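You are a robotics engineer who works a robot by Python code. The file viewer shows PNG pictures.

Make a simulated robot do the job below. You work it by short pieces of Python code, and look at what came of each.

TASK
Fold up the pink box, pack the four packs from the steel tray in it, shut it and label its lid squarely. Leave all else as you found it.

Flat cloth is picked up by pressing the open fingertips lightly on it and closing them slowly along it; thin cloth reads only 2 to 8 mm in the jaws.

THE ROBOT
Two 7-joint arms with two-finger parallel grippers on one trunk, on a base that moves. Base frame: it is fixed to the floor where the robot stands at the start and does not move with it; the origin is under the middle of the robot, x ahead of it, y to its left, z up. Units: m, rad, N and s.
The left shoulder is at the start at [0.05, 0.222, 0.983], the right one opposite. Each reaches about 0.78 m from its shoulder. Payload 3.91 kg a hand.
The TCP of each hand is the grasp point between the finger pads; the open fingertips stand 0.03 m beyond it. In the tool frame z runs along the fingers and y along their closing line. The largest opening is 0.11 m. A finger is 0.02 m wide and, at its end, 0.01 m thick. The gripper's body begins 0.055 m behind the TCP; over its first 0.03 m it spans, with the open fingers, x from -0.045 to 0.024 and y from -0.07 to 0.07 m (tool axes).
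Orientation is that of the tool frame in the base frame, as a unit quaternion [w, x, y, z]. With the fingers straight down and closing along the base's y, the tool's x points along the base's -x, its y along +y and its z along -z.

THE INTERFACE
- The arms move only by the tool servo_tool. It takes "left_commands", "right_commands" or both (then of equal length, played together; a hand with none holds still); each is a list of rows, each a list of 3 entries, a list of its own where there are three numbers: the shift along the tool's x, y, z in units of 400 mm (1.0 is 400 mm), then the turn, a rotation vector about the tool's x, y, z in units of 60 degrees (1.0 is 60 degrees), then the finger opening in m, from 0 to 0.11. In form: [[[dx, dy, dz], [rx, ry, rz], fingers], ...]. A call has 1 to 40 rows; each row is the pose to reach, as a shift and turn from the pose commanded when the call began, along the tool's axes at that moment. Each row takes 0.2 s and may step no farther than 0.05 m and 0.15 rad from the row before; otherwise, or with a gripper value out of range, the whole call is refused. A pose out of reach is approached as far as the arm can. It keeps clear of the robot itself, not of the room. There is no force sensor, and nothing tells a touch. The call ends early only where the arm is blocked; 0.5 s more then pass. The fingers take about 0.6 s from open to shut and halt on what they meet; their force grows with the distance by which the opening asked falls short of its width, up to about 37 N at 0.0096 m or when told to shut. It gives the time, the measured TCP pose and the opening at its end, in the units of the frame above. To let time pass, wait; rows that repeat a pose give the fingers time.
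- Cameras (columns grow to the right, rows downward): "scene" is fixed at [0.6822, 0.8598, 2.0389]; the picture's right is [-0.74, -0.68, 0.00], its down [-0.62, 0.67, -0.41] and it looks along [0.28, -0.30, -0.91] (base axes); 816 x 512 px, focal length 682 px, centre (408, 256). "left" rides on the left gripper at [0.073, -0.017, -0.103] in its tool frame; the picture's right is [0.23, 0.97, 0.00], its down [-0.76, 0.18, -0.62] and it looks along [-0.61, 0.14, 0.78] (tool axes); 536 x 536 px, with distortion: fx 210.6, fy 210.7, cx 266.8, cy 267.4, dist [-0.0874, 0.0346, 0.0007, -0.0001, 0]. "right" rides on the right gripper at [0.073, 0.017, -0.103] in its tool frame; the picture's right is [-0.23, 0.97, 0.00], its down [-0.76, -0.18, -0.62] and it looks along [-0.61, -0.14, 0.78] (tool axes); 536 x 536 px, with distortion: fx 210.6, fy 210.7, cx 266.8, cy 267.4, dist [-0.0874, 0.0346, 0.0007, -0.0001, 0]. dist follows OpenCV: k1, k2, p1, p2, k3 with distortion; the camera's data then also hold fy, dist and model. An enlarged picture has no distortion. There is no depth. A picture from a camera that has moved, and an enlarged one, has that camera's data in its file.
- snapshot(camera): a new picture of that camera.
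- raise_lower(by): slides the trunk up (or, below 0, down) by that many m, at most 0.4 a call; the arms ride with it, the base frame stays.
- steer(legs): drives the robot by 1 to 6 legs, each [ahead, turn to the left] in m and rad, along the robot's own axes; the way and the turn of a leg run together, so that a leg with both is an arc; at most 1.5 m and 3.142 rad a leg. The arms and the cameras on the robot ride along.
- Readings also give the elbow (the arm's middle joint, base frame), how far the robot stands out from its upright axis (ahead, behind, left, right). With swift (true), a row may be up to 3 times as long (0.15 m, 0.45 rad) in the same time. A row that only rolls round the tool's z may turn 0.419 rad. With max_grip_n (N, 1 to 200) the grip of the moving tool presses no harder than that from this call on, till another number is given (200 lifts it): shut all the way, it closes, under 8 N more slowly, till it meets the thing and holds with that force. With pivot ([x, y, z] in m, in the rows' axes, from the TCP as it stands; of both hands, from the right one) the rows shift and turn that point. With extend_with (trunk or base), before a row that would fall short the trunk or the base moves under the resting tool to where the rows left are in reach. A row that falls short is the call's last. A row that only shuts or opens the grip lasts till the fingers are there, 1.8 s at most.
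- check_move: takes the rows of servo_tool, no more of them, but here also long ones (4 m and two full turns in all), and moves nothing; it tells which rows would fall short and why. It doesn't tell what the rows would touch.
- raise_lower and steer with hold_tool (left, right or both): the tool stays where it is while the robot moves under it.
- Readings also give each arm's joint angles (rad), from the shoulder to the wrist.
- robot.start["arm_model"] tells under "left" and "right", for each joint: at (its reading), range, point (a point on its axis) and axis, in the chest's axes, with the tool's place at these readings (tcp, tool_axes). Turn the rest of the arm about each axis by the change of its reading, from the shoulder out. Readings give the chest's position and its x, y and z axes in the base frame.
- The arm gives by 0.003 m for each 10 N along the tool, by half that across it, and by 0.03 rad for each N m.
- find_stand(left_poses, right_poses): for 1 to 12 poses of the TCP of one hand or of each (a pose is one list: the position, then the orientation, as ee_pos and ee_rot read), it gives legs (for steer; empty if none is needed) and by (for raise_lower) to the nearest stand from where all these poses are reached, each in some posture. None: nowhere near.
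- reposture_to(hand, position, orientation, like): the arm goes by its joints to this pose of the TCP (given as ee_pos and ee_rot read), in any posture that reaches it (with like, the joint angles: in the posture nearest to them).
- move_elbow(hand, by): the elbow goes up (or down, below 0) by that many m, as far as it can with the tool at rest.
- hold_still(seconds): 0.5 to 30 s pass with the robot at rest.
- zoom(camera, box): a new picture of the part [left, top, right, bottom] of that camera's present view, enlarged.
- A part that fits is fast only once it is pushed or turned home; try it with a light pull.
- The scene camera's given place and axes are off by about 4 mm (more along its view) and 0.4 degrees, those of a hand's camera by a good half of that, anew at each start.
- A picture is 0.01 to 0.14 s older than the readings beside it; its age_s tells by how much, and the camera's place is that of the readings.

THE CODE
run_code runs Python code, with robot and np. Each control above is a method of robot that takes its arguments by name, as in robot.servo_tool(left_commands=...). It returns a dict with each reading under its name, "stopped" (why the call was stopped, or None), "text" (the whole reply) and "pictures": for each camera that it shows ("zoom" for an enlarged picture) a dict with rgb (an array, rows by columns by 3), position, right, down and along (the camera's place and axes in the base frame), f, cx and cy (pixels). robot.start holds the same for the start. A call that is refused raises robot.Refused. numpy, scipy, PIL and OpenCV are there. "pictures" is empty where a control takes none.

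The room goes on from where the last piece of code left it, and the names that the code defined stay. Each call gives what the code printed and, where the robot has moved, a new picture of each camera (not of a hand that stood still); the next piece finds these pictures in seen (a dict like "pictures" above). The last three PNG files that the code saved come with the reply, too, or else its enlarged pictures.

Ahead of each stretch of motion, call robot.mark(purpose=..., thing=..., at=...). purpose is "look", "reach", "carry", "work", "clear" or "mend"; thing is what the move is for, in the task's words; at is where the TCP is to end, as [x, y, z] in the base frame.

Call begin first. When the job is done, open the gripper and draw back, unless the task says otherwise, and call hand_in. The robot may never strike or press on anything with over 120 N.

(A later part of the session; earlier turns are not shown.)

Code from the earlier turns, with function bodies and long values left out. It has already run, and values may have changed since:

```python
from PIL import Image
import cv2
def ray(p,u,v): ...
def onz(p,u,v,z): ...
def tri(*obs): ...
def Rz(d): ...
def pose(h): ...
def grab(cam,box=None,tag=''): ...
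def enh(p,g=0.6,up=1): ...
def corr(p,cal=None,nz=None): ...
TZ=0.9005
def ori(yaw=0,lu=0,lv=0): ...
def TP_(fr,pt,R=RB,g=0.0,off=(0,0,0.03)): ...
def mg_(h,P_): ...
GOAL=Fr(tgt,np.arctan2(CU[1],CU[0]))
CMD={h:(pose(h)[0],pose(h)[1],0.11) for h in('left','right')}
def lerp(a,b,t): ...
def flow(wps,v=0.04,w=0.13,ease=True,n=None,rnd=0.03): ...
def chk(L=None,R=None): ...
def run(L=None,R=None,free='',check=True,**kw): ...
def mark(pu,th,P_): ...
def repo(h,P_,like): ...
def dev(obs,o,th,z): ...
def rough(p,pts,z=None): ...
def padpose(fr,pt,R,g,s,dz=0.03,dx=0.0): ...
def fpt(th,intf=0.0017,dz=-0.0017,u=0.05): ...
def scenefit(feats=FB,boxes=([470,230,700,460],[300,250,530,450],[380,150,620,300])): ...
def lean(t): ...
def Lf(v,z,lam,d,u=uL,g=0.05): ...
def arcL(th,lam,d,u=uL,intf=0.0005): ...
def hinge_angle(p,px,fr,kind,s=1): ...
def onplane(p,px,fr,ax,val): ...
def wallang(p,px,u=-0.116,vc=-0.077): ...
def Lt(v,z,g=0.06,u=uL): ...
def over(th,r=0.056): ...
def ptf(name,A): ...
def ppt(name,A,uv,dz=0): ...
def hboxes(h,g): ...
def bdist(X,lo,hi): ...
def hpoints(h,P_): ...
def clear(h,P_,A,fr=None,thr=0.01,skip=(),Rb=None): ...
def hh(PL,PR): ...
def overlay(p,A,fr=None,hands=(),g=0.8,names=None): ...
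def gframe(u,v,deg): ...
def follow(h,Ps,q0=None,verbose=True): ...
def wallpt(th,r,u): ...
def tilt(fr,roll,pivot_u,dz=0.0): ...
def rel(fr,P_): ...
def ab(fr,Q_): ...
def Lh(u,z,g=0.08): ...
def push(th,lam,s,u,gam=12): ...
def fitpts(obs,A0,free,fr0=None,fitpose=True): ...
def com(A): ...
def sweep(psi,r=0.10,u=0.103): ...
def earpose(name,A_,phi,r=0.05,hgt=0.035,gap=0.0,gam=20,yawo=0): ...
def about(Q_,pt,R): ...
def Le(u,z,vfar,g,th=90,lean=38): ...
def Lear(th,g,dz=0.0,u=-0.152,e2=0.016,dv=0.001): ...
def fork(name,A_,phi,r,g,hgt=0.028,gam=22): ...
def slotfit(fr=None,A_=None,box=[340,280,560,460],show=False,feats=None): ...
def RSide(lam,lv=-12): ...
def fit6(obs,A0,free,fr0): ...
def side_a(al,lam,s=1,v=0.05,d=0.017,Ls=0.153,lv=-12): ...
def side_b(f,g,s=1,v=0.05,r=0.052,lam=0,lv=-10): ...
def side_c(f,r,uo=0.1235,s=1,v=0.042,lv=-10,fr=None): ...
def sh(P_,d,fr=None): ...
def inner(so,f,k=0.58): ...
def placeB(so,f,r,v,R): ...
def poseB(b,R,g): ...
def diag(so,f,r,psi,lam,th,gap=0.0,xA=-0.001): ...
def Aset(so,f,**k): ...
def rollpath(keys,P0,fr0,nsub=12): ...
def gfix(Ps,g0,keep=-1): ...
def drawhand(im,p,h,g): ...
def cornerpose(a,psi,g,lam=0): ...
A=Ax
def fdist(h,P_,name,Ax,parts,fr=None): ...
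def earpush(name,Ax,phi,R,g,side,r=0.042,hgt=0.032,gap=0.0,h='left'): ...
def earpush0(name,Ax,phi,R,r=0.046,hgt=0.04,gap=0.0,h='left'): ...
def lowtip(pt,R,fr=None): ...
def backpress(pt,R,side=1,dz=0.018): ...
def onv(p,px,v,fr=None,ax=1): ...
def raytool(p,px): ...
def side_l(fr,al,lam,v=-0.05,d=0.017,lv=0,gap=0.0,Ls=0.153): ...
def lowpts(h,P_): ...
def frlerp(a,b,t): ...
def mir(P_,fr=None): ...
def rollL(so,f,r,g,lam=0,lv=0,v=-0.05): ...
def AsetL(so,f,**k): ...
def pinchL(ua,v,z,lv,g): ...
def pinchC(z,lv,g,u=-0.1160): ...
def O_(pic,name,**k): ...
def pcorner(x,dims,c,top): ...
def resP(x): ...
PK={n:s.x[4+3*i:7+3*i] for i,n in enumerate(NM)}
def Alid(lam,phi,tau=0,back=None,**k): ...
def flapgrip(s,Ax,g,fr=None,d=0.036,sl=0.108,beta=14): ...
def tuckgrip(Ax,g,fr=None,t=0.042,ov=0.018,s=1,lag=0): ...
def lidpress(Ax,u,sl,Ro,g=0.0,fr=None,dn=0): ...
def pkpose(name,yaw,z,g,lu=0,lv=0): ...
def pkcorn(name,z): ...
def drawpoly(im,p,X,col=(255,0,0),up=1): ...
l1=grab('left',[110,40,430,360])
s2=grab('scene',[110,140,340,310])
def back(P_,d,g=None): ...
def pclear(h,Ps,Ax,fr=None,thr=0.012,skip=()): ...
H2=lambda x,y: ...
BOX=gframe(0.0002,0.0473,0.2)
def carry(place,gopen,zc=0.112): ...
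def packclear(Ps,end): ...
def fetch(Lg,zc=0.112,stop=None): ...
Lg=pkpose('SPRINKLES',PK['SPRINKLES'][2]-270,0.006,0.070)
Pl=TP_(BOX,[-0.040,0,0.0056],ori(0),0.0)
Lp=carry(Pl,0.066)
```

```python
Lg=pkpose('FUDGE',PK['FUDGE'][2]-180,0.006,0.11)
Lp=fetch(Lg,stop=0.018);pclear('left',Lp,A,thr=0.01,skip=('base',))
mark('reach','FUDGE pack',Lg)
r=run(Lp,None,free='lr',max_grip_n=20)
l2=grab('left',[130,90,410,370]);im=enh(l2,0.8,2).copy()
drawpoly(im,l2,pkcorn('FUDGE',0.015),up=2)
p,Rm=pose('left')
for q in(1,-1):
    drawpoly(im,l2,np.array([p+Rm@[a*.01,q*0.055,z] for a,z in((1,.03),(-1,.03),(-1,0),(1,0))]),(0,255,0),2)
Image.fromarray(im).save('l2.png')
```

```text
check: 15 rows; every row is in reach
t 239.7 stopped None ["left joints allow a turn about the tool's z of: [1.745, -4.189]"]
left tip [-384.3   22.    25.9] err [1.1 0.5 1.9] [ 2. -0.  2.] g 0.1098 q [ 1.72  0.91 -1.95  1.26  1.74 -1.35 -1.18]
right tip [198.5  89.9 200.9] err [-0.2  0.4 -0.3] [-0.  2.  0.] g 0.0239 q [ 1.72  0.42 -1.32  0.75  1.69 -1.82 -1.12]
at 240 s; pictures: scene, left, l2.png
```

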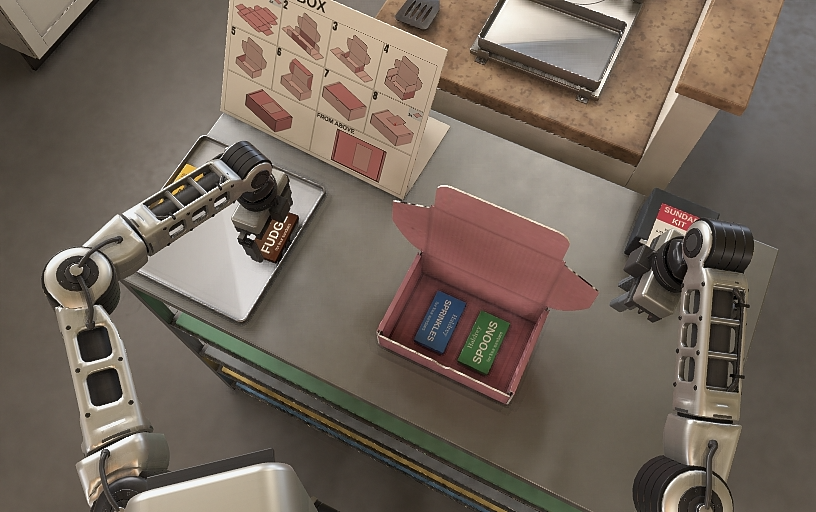

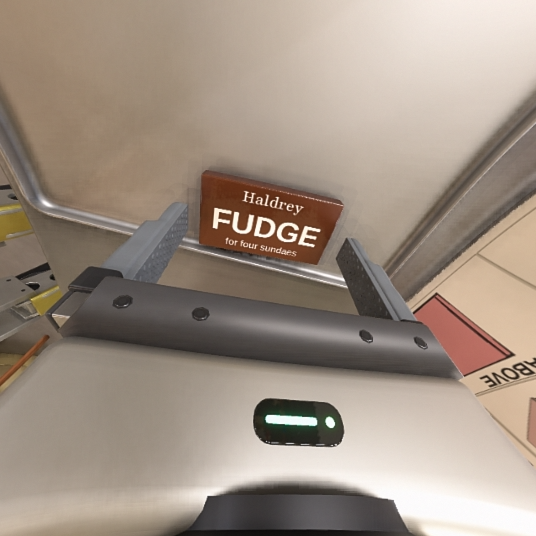

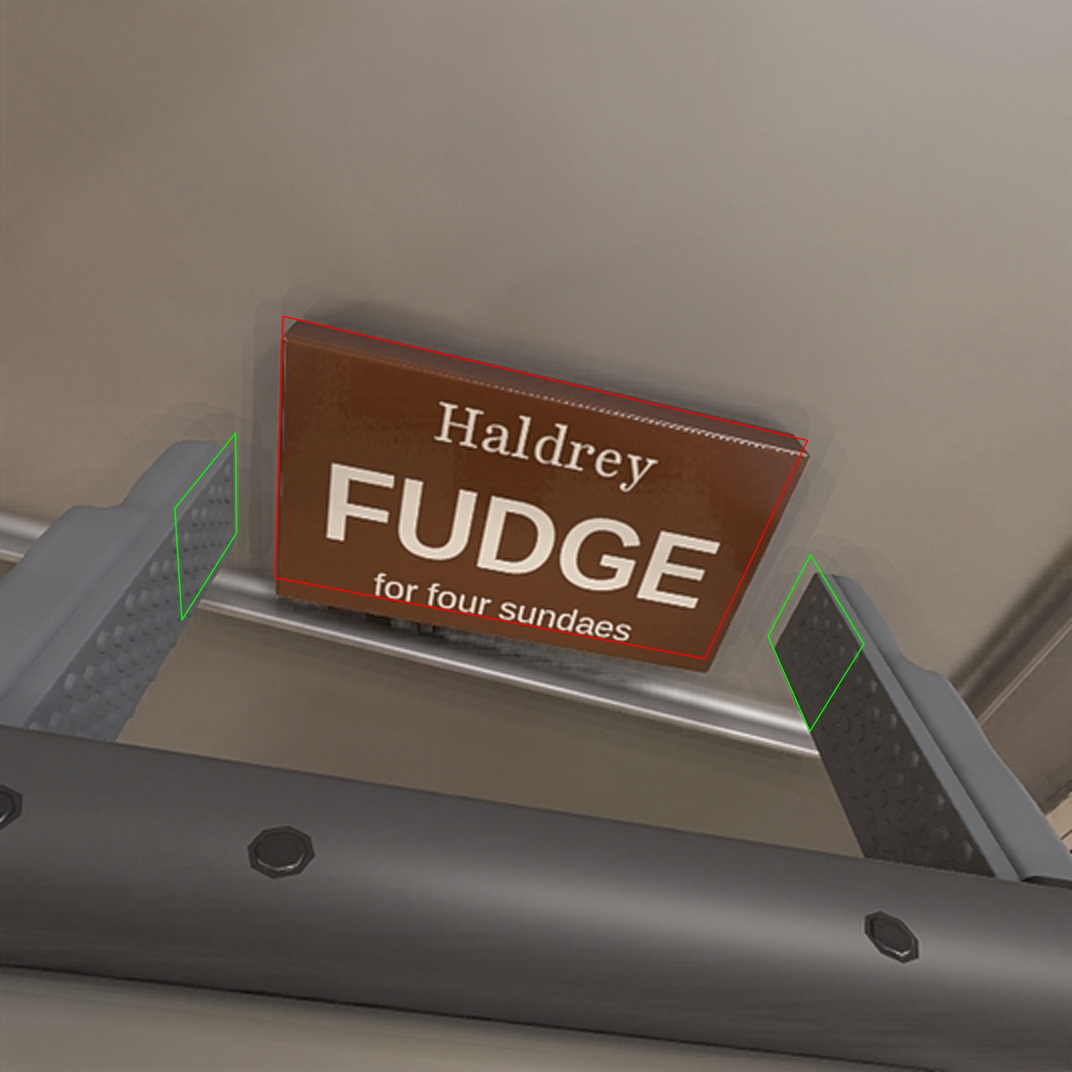

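```python
for a,b in(((286,338),(957,669)),((806,455),(1100,400)),((708,672),(1259,455)),((276,594),(1118,731))):
    X,e=tri((corr(l2),*H2(*a)),(corr(s2),*H2(*b)));print((GOAL.l(X)*1000).round(1),np.round(np.array(e)*1000,1))
for a,b in(((286,338),(233,490)),((806,455),(412,747)),((708,672),(299,795)),((276,594),(92,570))):
    X,e=tri((corr(l2),*H2(*a)),(corr(l1),*H2(*b)));print((GOAL.l(X)*1000).round(1),np.round(np.array(e)*1000,1))
    if a[1]<500:
        o,d=ray(corr(l2),*H2(*((297,321) if a[0]<500 else (795,436))));t=((X-o)[:2]@d[:2])/(d[:2]@d[:2]);print('  bottom z',((o+t*d)[2]-TZ)*1000)
Lp=flow([CMD['left'],Lg],n=3)+[Lg[:2]+(0.0,)]*3
mark('reach','FUDGE pack',Lg)
r=run(Lp,None,free='lr',max_grip_n=20)
```

```text
[-405.6   16.4   16.9] [0.9 0.9]
[-414.2  113.4   18.1] [0.9 0.9]
[-361.   118.9   17.8] [1.1 1.1]
[-352.1   20.4   17.1] [1.1 1.1]
[-405.4   17.2   12.7] [1.8 1.8]
  bottom z 7.577432956117569
[-413.2  117.2   13.3] [0.4 0.4]
  bottom z 3.6135338083800317
[-354.8  127.     6.1] [1.6 1.6]
[-353.2   21.6   16.2] [1.8 1.8]
check: 6 rows; every row is in reach
t 241.8 stopped None ["left joints allow a turn about the tool's z of: [1.745, -4.189]"]
left tip [-384.6   21.6    6. ] err [0.8 0.1 0. ] [ 2. -0.  2.] g 0.0992 q [ 1.68  0.9  -1.95  1.25  1.73 -1.31 -1.18]
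right tip [198.5  89.9 200.9] err [-0.1  0.3 -0.3] [-0.  1.  0.] g 0.0239 q [ 1.72  0.42 -1.32  0.75  1.69 -1.82 -1.12]
at 242 s; pictures: scene, left
```

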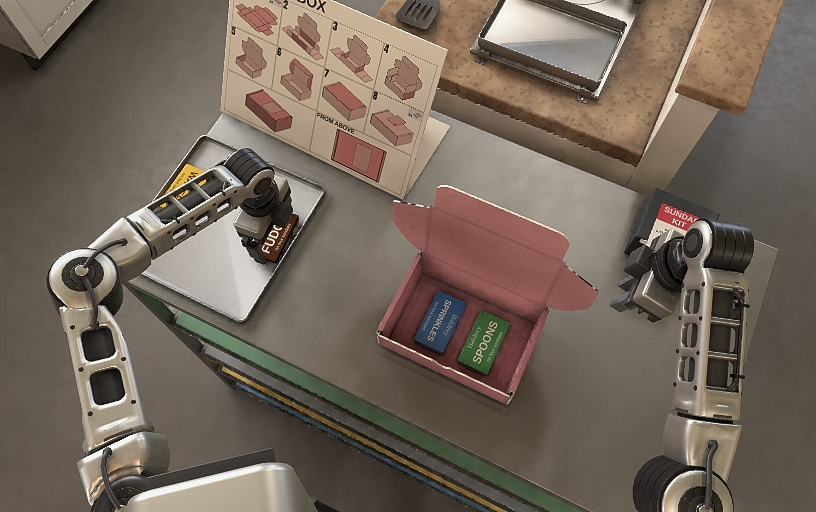

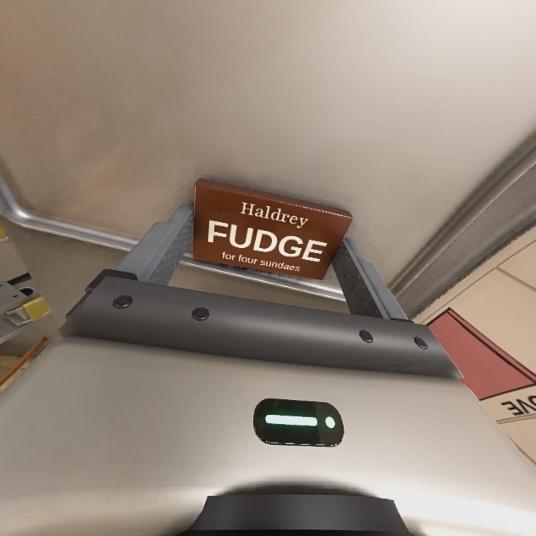

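```python
Pl=TP_(BOX,[0.001,0.026,0.0205],ori(0),0.0)
Lp=carry(Pl,0.11);packclear(Lp,True)
mark('carry','FUDGE pack',Pl)
r=run(Lp,None,free='lr',max_grip_n=20)
```

```text
7 pack u -269.0 -158.0 v -29.0 76.0 z 113.0 []
8 pack u -242.0 -130.0 v -25.0 73.0 z 115.0 []
9 pack u -214.0 -101.0 v -21.0 70.0 z 115.0 []
10 pack u -185.0 -74.0 v -17.0 65.0 z 115.0 []
11 pack u -155.0 -48.0 v -11.0 61.0 z 115.0 []
12 pack u -124.0 -22.0 v -5.0 56.0 z 115.0 []
13 pack u -84.0 15.0 v -1.0 53.0 z 113.0 []
14 pack u -50.0 49.0 v -1.0 53.0 z 97.0 []
15 pack u -49.0 50.0 v -1.0 53.0 z 57.0 []
16 pack u -49.0 51.0 v -1.0 53.0 z 36.0 []
17 pack u -49.0 51.0 v -1.0 53.0 z 24.0 []
18 pack u -49.0 51.0 v -1.0 53.0 z 18.0 []
19 pack u -49.0 51.0 v -1.0 53.0 z 18.0 []
20 pack u -49.0 51.0 v -1.0 53.0 z 18.0 []
check: 21 rows; every row is in reach
t 246.3 stopped None ["left joints allow a turn about the tool's z of: [3.84, -2.094]"]
left tip [ 1.9 24.1 21.3] err [ 1.  -1.8  0.8] [-2.  3.  2.] g 0.1099 q [ 1.71  0.01 -1.98  1.03  1.91 -1.3   0.94]
right tip [198.5  89.9 200.8] err [-0.1  0.3 -0.3] [-0.  1.  0.] g 0.0239 q [ 1.73  0.42 -1.32  0.74  1.69 -1.82 -1.12]
at 246 s; pictures: scene, left
```

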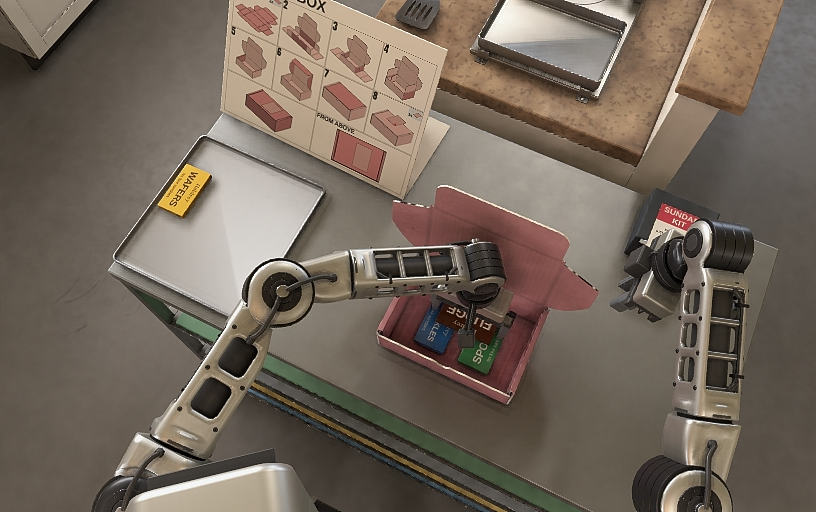

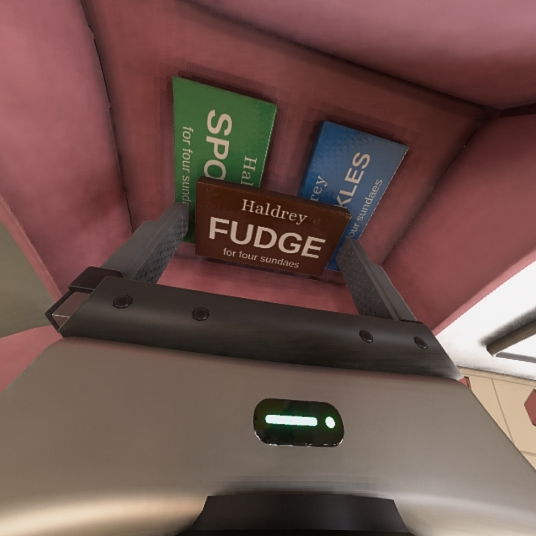

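```python
for lu in(0,6,10,14):
    Lg=pkpose('WAFERS',PK['WAFERS'][2],0.0075,0.11,lu=lu);print(lu,round(mg_('left',Lg),2),round(mg_('left',back(Lg,0.05)),2))
Lg=sh(pkpose('WAFERS',PK['WAFERS'][2],0.0075,0.11,lu=12),[0.001,0,0])
Lp=fetch(Lg,stop=0.02);pclear('left',Lp,A,thr=0.012,skip=('base',));follow('left',Lp);chk(Lp)
```

```text
0 -1 -1
6 0.33 0.46
10 0.51 0.62
14 0.63 0.6
left 0.42 0.43 0.49 0.54 0.53 0.51 0.50 0.48 0.46 0.46 0.47 0.49 0.52 0.55 0.58 0.59 0.63 | last [ 1.63  0.88 -1.93  0.67  1.64 -1.36 -1.77]
check: 17 rows; every row is in reach
at 246 s; pictures: scene
```

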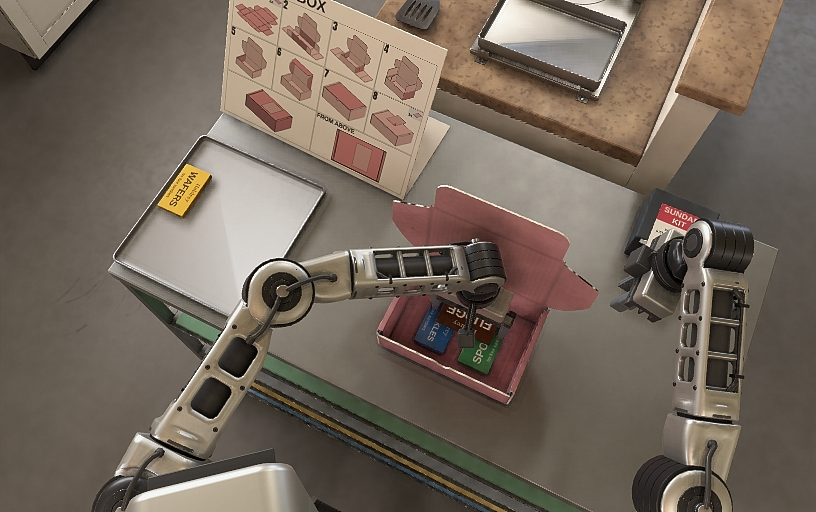

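```python
Lg=sh(pkpose('WAFERS',PK['WAFERS'][2],0.007,0.11,lu=10),[0.001,0,0])
Lp=fetch(Lg,stop=0.02)
mark('reach','WAFERS pack',Lg)
r=run(Lp,None,free='lr',max_grip_n=20)
l3=grab('left',[130,90,410,370]);im=enh(l3,0.8,2).copy()
drawpoly(im,l3,pkcorn('WAFERS',0.016),up=2)
p,Rm=pose('left')
for q in(1,-1):
    drawpoly(im,l3,np.array([p+Rm@[a*.01,q*0.055,z] for a,z in((1,.03),(-1,.03),(-1,0),(1,0))]),(0,255,0),2)
Image.fromarray(im).save('l3.png')
```

```text
check: 17 rows; every row is in reach
t 250.2 stopped None ["left joints allow a turn about the tool's z of: [1.047, -4.887]"]
left tip [-580.1   26.1   24.9] err [-2.4 -0.7 -1.7] [-4. -4.  5.] g 0.1099 q [ 1.62  0.85 -1.95  0.58  1.7  -1.37 -1.83]
right tip [198.6  89.9 200.9] err [ 0.   0.2 -0.1] [-0.  1.  0.] g 0.0239 q [ 1.73  0.42 -1.32  0.74  1.69 -1.82 -1.12]
at 250 s; pictures: scene, left, l3.png
```

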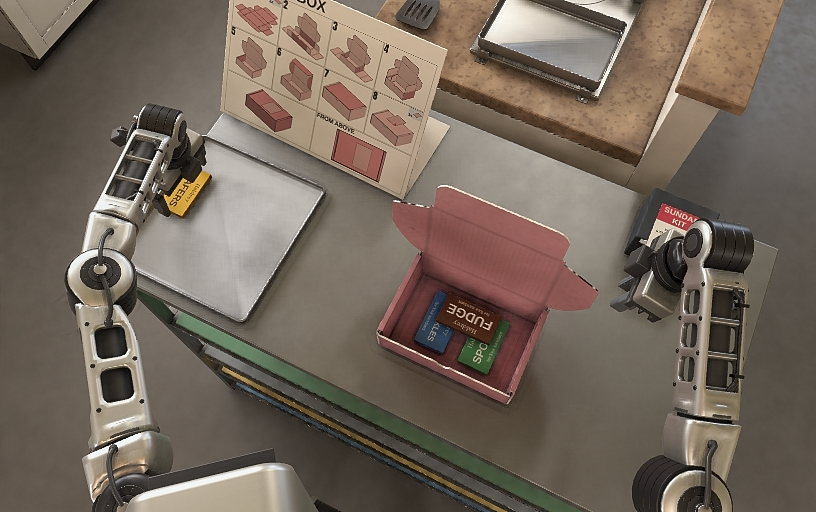

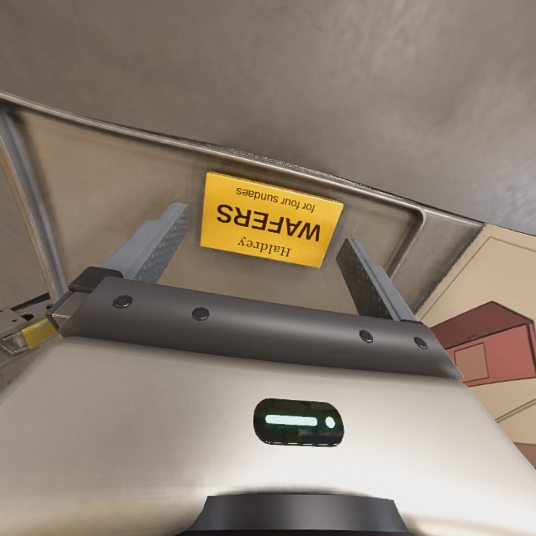

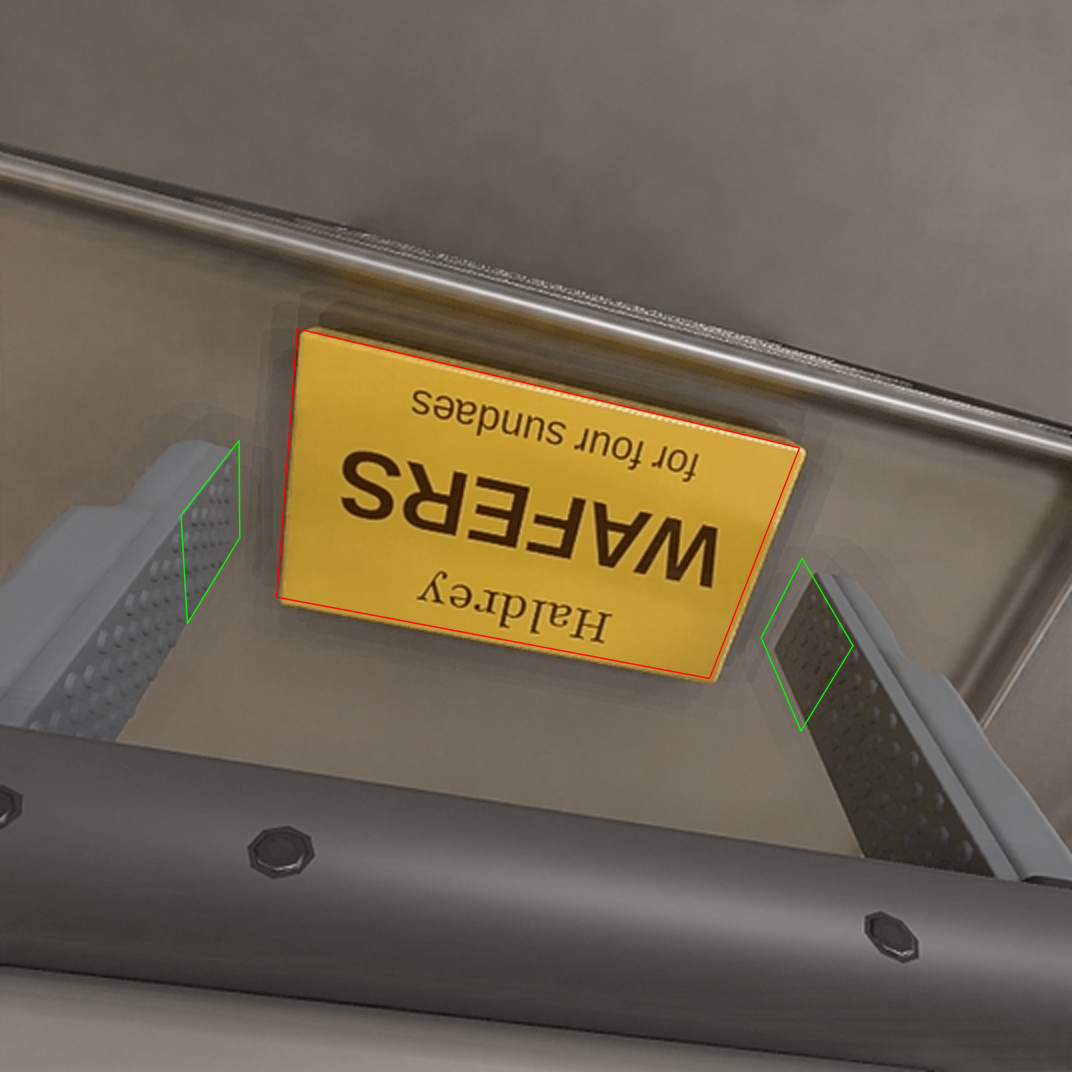

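```python
Lg=sh(Lg,[0.0012,0.001,0.001])
Lp=flow([CMD['left'],Lg],n=3)+[Lg[:2]+(0.0,)]*3
mark('reach','WAFERS pack',Lg)
r=run(Lp,None,free='lr',max_grip_n=20)
sp=grab('scene',[365,250,560,415]);Image.fromarray(enh(sp,0.8,2)).save('sp.png')
```

```text
check: 6 rows; every row is in reach
t 252.2 stopped None ["left joints allow a turn about the tool's z of: [1.047, -4.887]"]
left tip [-579.8   29.4    8.8] err [0.2 1.4 0.8] [ 2.  1. -2.] g 0.0989 q [ 1.57  0.83 -1.93  0.55  1.71 -1.34 -1.85]
right tip [198.5  89.9 200.9] err [-0.1  0.2 -0.1] [-0.  1.  0.] g 0.0239 q [ 1.73  0.42 -1.32  0.74  1.69 -1.82 -1.12]
at 252 s; pictures: scene, left, sp.png
```

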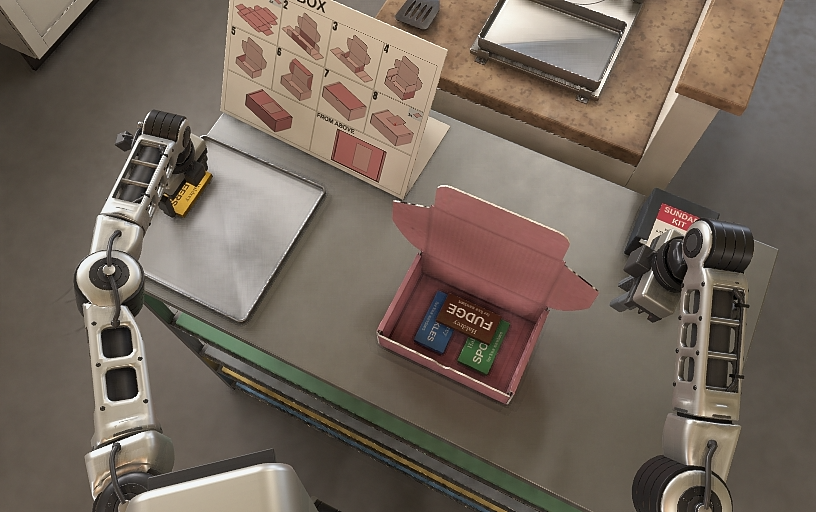

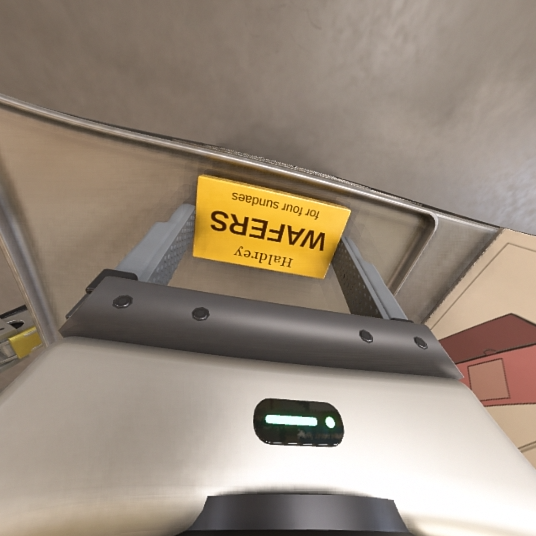

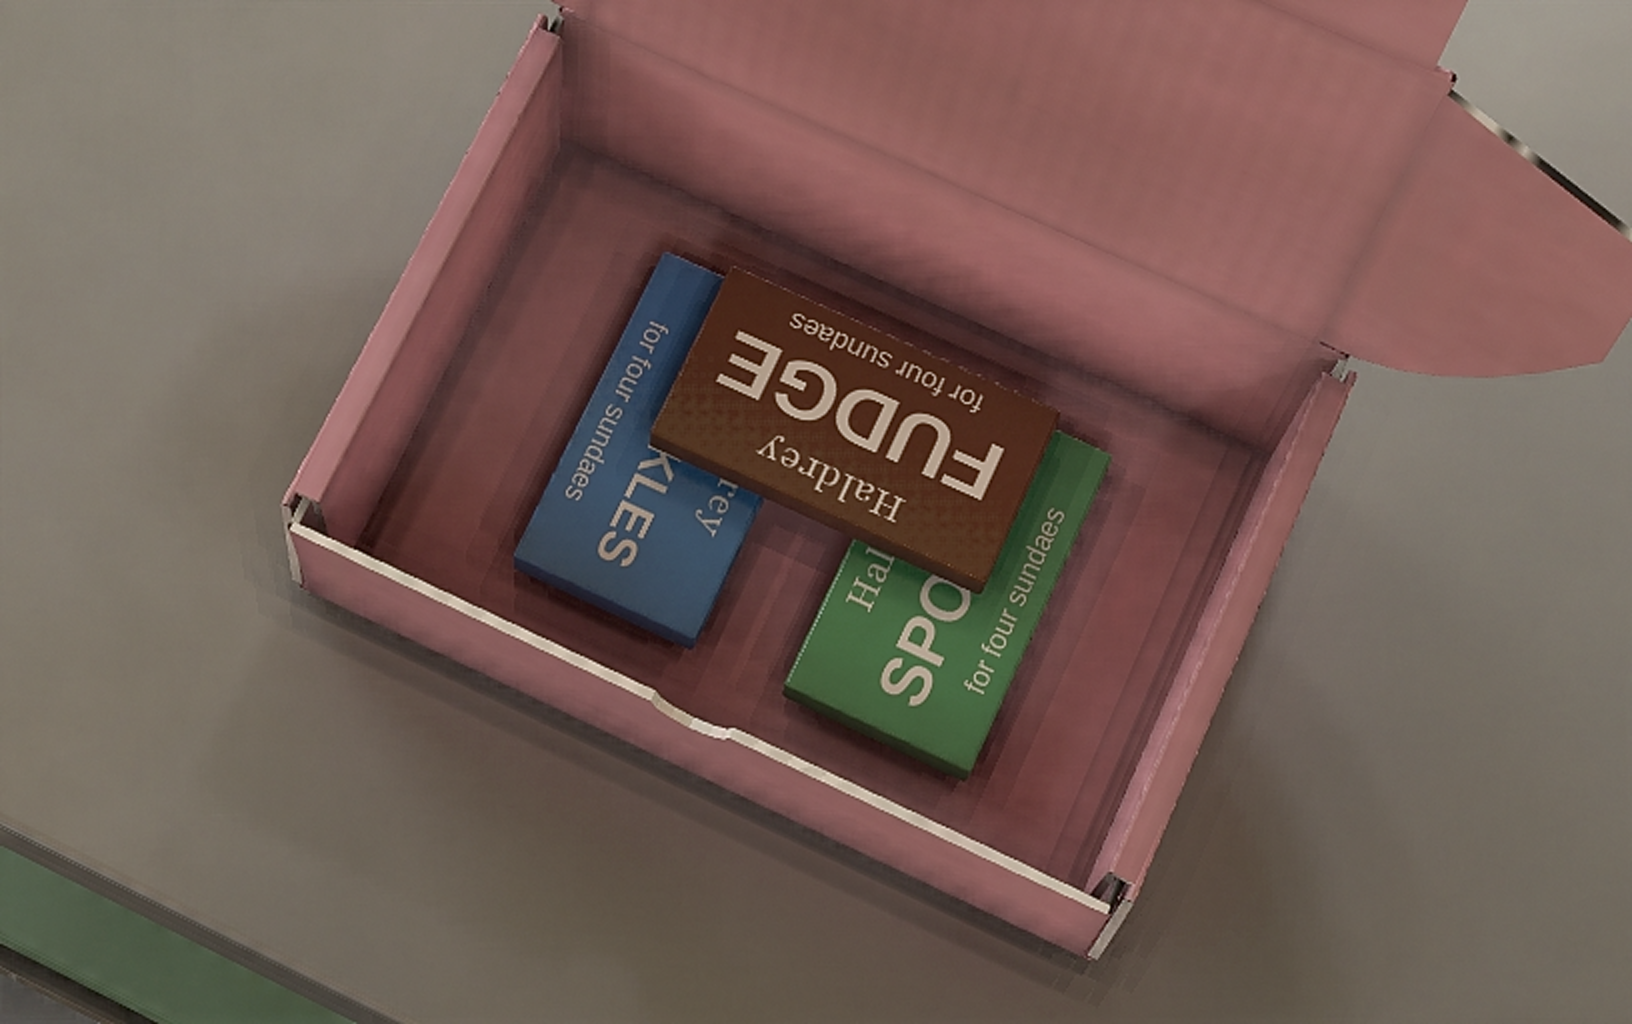

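```python
print([(BOX.l(onz(corr(sp),*H2(*px),TZ+0.029))*1000).round(1) for px in((651,433),(984,584))])
Ro=Rz(89.4)@(GOAL.R.T@CMD['left'][1])
Pl=TP_(BOX,[0.001,-0.031,0.0225],Ro,0.0)
Lp=carry(Pl,0.11);packclear(Lp,True);pclear('left',Lp[-6:],A,thr=0.025,skip=('base',))
if chk(Lp):
    mark('carry','WAFERS pack',Pl)
    r=run(Lp,None,free='lr',max_grip_n=20)
```

```text
[array([-46.3,  -4.4,  29. ]), array([53. , -3.9, 29. ])]
10 pack u -261.0 -150.0 v -54.0 31.0 z 111.0 []
11 pack u -218.0 -109.0 v -53.0 22.0 z 111.0 []
12 pack u -174.0 -70.0 v -52.0 12.0 z 111.0 []
13 pack u -130.0 -30.0 v -51.0 3.0 z 110.0 []
14 pack u -88.0 11.0 v -54.0 -1.0 z 108.0 []
15 pack u -51.0 48.0 v -58.0 -4.0 z 96.0 []
16 pack u -49.0 51.0 v -58.0 -5.0 z 54.0 []
17 pack u -49.0 51.0 v -58.0 -5.0 z 34.0 []
18 pack u -49.0 51.0 v -58.0 -5.0 z 21.0 []
19 pack u -49.0 51.0 v -58.0 -5.0 z 16.0 []
20 pack u -49.0 51.0 v -58.0 -5.0 z 16.0 []
21 pack u -49.0 51.0 v -58.0 -5.0 z 16.0 []
left 3 ['table:21']
left 4 ['table:21']
left 5 ['table:21']
check: 22 rows; every row is in reach
check: 22 rows; every row is in reach
t 256.9 stopped None ["left joints allow a turn about the tool's z of: [4.014, -2.269]"]
left tip [  0.6 -30.9  22.5] err [-0.4  0.1  0.1] [ 2. -1.  2.] g 0.1102 q [ 1.74  0.05 -1.99  1.16  2.04 -1.37  0.98]
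right tip [198.5  89.9 200.9] err [-0.1  0.1 -0.1] [-0.  1.  0.] g 0.0239 q [ 1.73  0.42 -1.32  0.74  1.69 -1.82 -1.12]
at 257 s; pictures: scene, left
```

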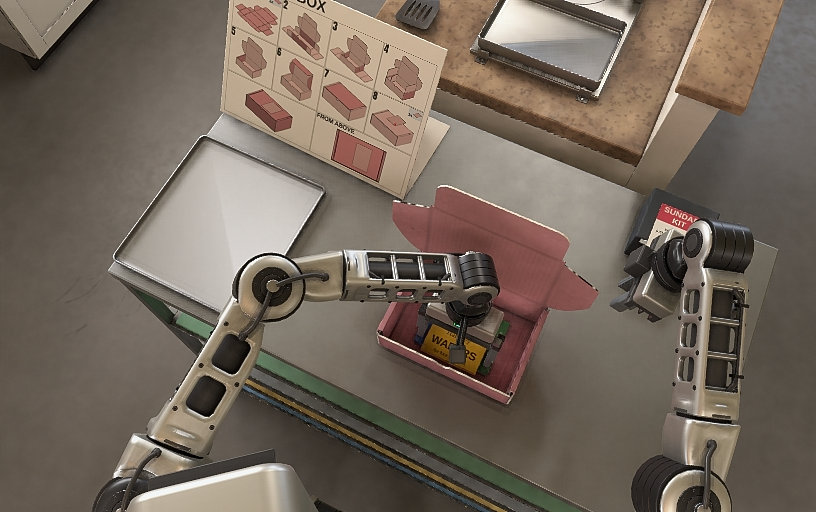

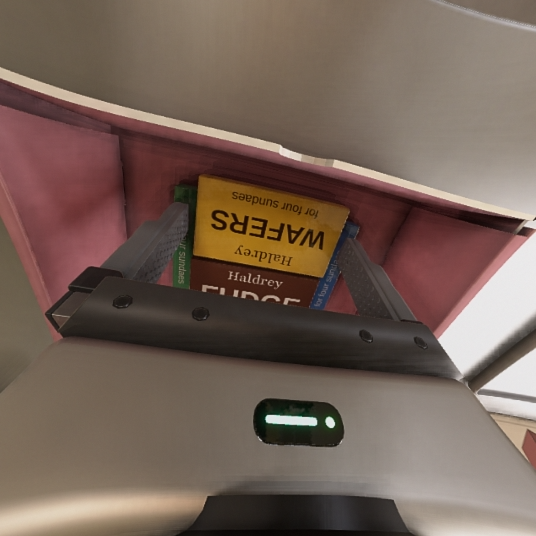

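```python
A.update(dfL=2,dfR=5)
def AL0(phi,lam=-4.8): 
    Ax=dict(A);Ax.update(back=84.7,lid=lam+5.3,dfL=phi,dfR=phi);return Ax
FL=flapgrip(-1,AL0(2),0.026);FR=flapgrip(1,AL0(5),0.024)
L0=CMD['left'];R0=CMD['right']
w1=TP_(BOX,[-0.002,-0.028,0.115],ori(0,0,6),0.11)
w2=TP_(BOX,[-0.17,0.01,0.17],ori(-55,-8,0),0.026)
w3=sh(FL,[-0.05,0,0.018])
Lp=flow([L0,w1,w2,w3,FL],v=0.04,w=0.13,rnd=0.022)
Lp=[P_[:2]+(0.11 if i<3 else 0.026,) for i,P_ in enumerate(Lp)]
Rp=[R0]*(len(Lp)-6)+flow([R0,FR],n=6)
pclear('left',Lp,A,thr=0.015,skip=('base',));pclear('right',Rp[-6:],A,thr=0.015)
follow('left',Lp);chk(Lp,Rp)
```

```text
left 13 ['dfL/tip+:9']
left 14 ['dfL/tip+:12']
left 15 ['dfL/tip+:12', 'dfL/tip-:11']
left 16 ['dfL/tip+:11', 'dfL/fin+:12', 'dfL/tip-:11', 'dfL/fin-:12']
right 1 ['dfR/tip+:9', 'dfR/tip-:13']
right 2 ['dfR/tip+:9', 'dfR/tip-:12']
right 3 ['dfR/tip+:9', 'dfR/tip-:11']
right 4 ['dfR/tip+:10', 'dfR/fin+:12', 'dfR/tip-:11', 'dfR/fin-:13']
right 5 ['dfR/tip+:10', 'dfR/fin+:11', 'dfR/tip-:11', 'dfR/fin-:11']
left 0.47 0.49 0.53 0.53 0.53 0.53 0.53 0.52 0.51 0.50 0.47 0.45 0.42 0.38 0.31 0.32 0.35 | last [ 1.86  0.24 -1.84  0.63  2.15 -1.66 -1.14]
check: 17 rows; every row is in reach
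at 257 s; pictures: scene
```

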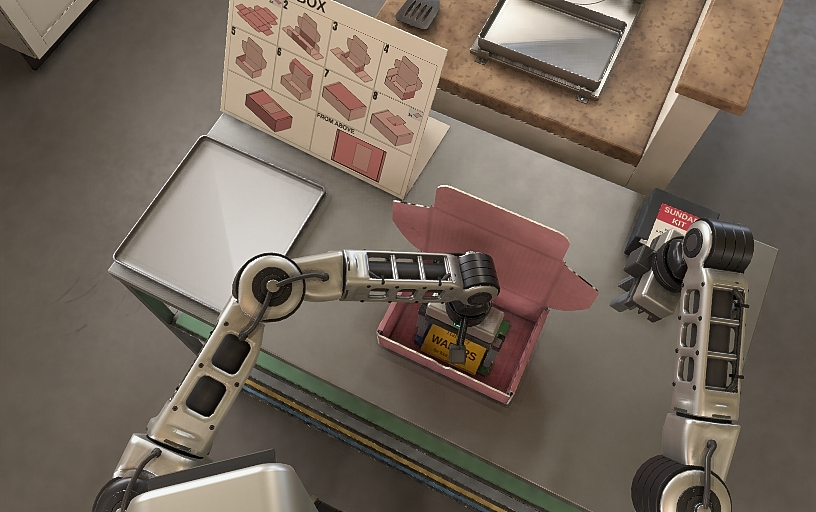

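```python
def slowtail(Ps,k,m):
    """replace the last k rows by m rows along the same way"""
    T=Ps[-k-1:];out=Ps[:-k]
    for x in np.linspace(0,k,m+1)[1:]:
        i=min(int(x),k-1);out.append(lerp(T[i],T[i+1],x-i))
    return out
Lp=slowtail(Lp,5,7);Rp=[R0]*(len(Lp)-6)+flow([R0,FR],n=6)
mark('reach','dust flaps of the pink box',FL)
r=run(Lp,Rp,free='lr',max_grip_n=200)
l4=grab('left',[170,110,370,310]);r4=grab('right',[170,110,370,310])
Image.fromarray(cv2.resize(np.hstack([overlay(l4,A,names=['dfL','lid']),overlay(r4,A,names=['dfR','lid'])]),None,fx=1.5,fy=1.5,interpolation=cv2.INTER_CUBIC)).save('lr.png')
```

```text
check: 19 rows; every row is in reach
t 261.2 stopped None ["left joints allow a turn about the tool's z of: [1.92, -4.189]", "right joints allow a turn about the tool's z of: [4.014, -1.92]"]
left tip [-142.3   91.7  180.7] err [ 1.8  0.3 -0.7] [-2.  3. -3.] g 0.0262 q [ 1.82  0.24 -1.7   0.6   2.02 -1.7  -1.13]
right tip [145.4  88.7 181. ] err [ 1.6 -1.  -0.6] [3. 3. 2.] g 0.0239 q [ 1.71  0.31 -1.37  0.71  1.72 -1.78 -1.01]
at 261 s; pictures: scene, right, left, lr.png
```

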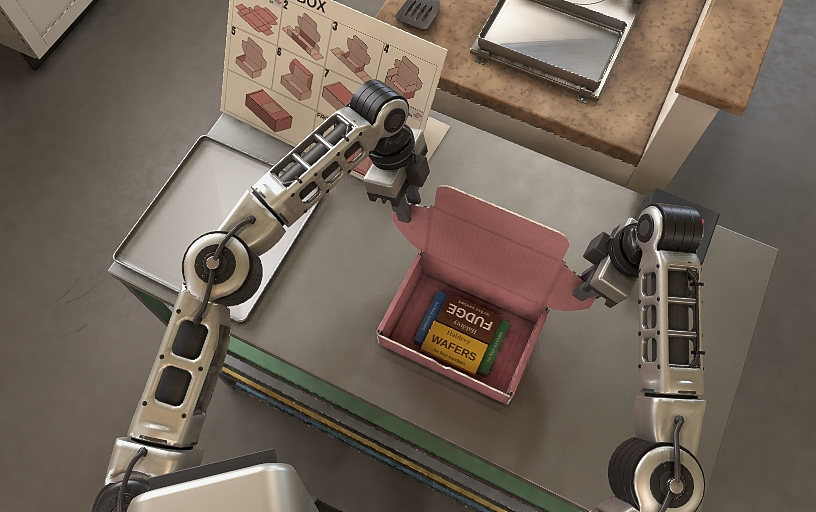

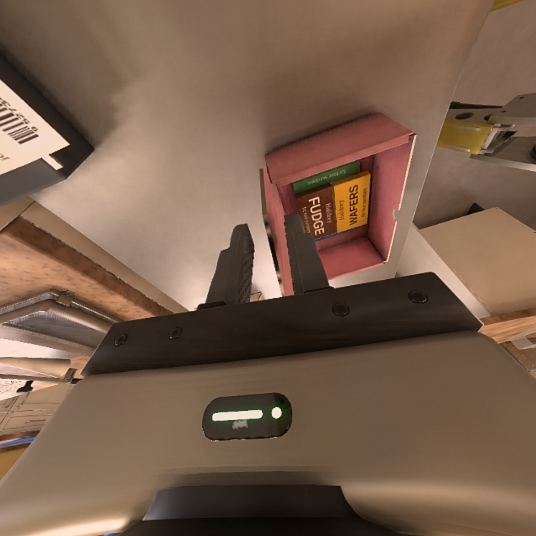

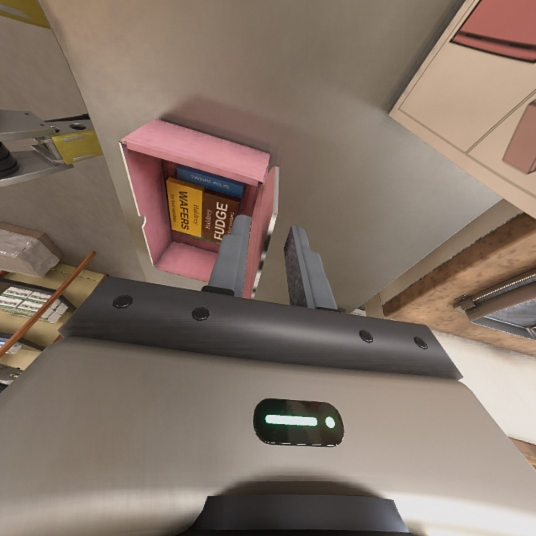

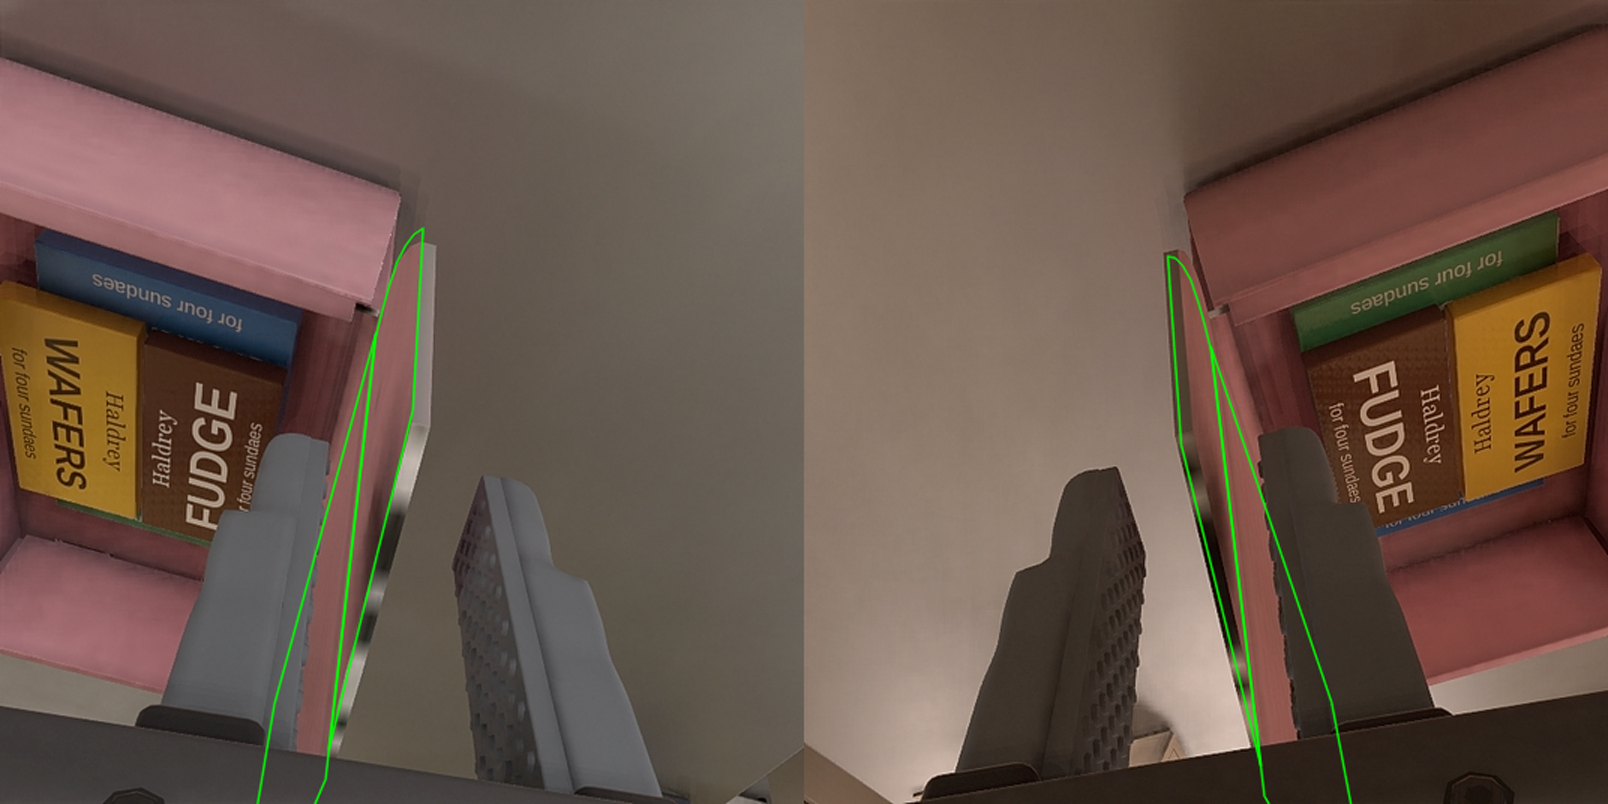

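```python
BOX=gframe(0.0012,0.0473,0.2)
def easeT(n):
    st=np.ones(n);st[0]=st[-1]=0.5;return np.cumsum(st)/st.sum()
ts=easeT(15)
Lp=[CMD['left'][:2]+(0.0,)]*2+[flapgrip(-1,AL0(2+(95-2)*t),0.0) for t in ts]
Rp=[CMD['right'][:2]+(0.0,)]*2+[flapgrip(1,AL0(5+(95-5)*t),0.0) for t in ts]
print(hh(Lp[-1],Rp[-1]))
mark('work','dust flaps of the pink box',Lp[-1])
r=run(Lp,Rp,max_grip_n=200)
s5=grab('scene',[365,175,610,415]);Image.fromarray(enh(s5,0.8,2)).save('s5.png')
```

```text
87
check: 17 rows; every row is in reach
t 265.3 stopped None ["left joints allow a turn about the tool's z of: [3.84, -2.269]", "right joints allow a turn about the tool's z of: [1.92, -3.84]"]
left tip [-104.5   57.9  184.4] err [0.4 0.8 0.1] [ 2. -0. -5.] g 0.0017 q [ 2.03  0.3  -1.93  1.22  1.92 -1.44  0.92]
right tip [105.   55.6 183.6] err [ 0.2 -1.5 -0.7] [ 2. -0.  7.] g 0.0017 q [ 1.75  0.38 -1.45  1.25  1.54 -1.71  0.96]
at 265 s; pictures: scene, right, left, s5.png
```

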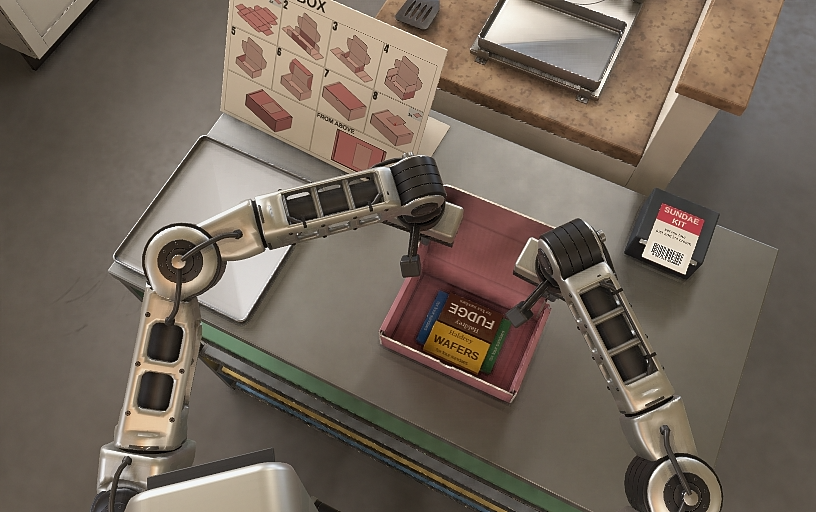

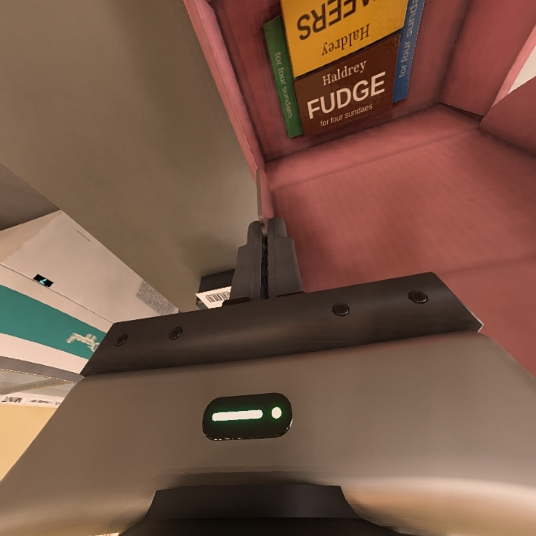

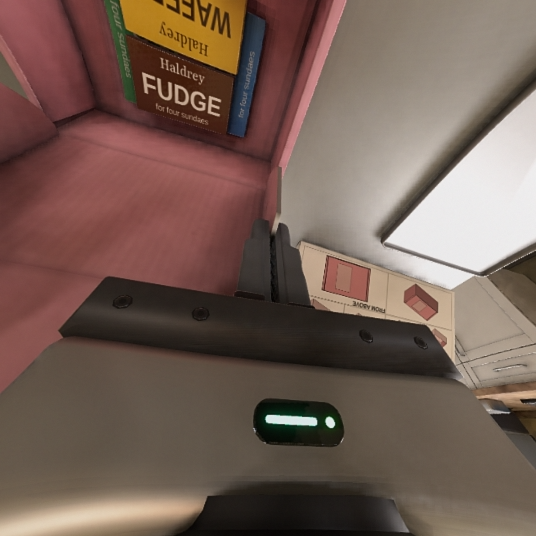

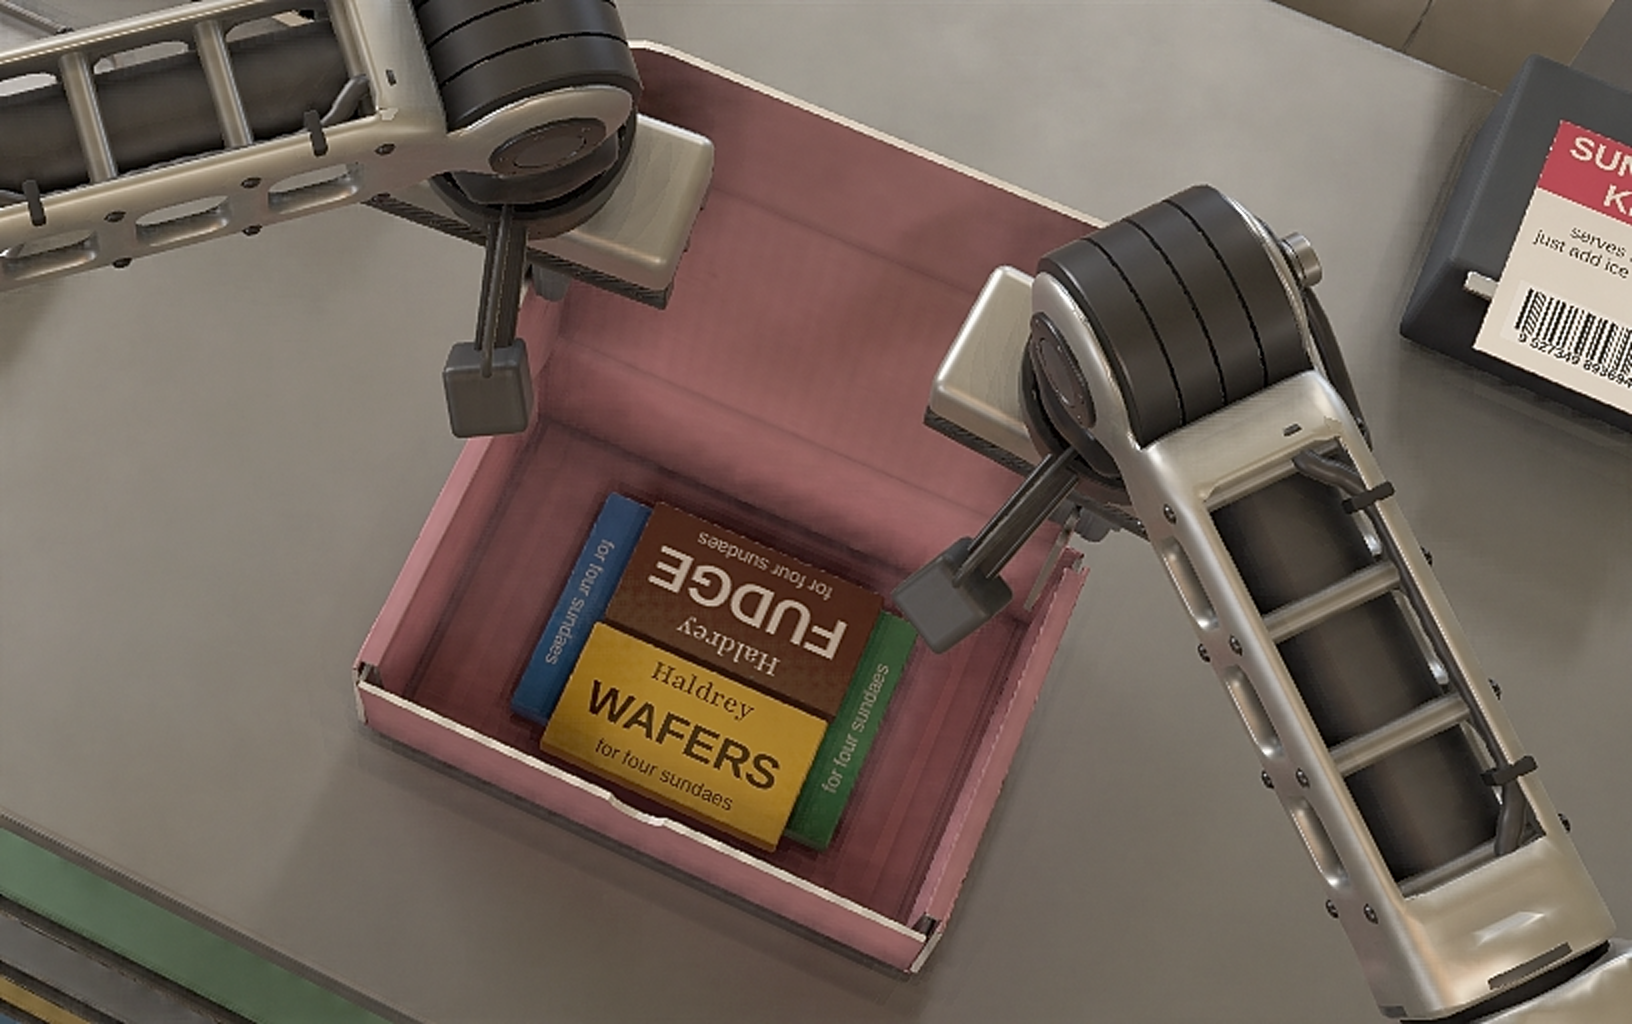

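```python
l5=grab('left',[190,90,350,250]);r5=grab('right',[185,90,345,250])
obs=[('front',(-0.116,-0.1505),0,s5,H2(361,683)),('front',(0.116,-0.1505),0,s5,H2(924,939)),
('soL',(-0.193,-0.078),0,s5,H2(356,666)),('soR',(0.193,-0.078),0,s5,H2(939,930)),('soR',(0.193,0.078),0,s5,H2(1087,570)),
('soL',(-0.119,-0.078),0,s5,H2(364,722)),('soR',(0.119,-0.078),0,s5,H2(913,971))]
f,Ax=fit6(obs,AL0(94),['front'],BOX)
A5_=AL0(94)
Image.fromarray(cv2.resize(np.hstack([overlay(l5,A5_,f,names=['dfL','spL','back']),overlay(r5,A5_,f,names=['dfR','spR','back'])]),None,fx=1.5,fy=1.5,interpolation=cv2.INTER_CUBIC)).save('lr.png')
Image.fromarray(cv2.resize(np.hstack([enh(l5,0.6),enh(r5,0.6)]),None,fx=1.5,fy=1.5,interpolation=cv2.INTER_CUBIC)).save('lr2.png')
```

```text
res [0.8 0.6 0.8 0.3 0.8 0.4 0.9]
GOAL [ 3.  51.6 -3.8] yaw 0.9 roll 0.1 pitch 0.2 {'front': 85.3}
at 265 s; pictures: lr.png, lr2.png
```

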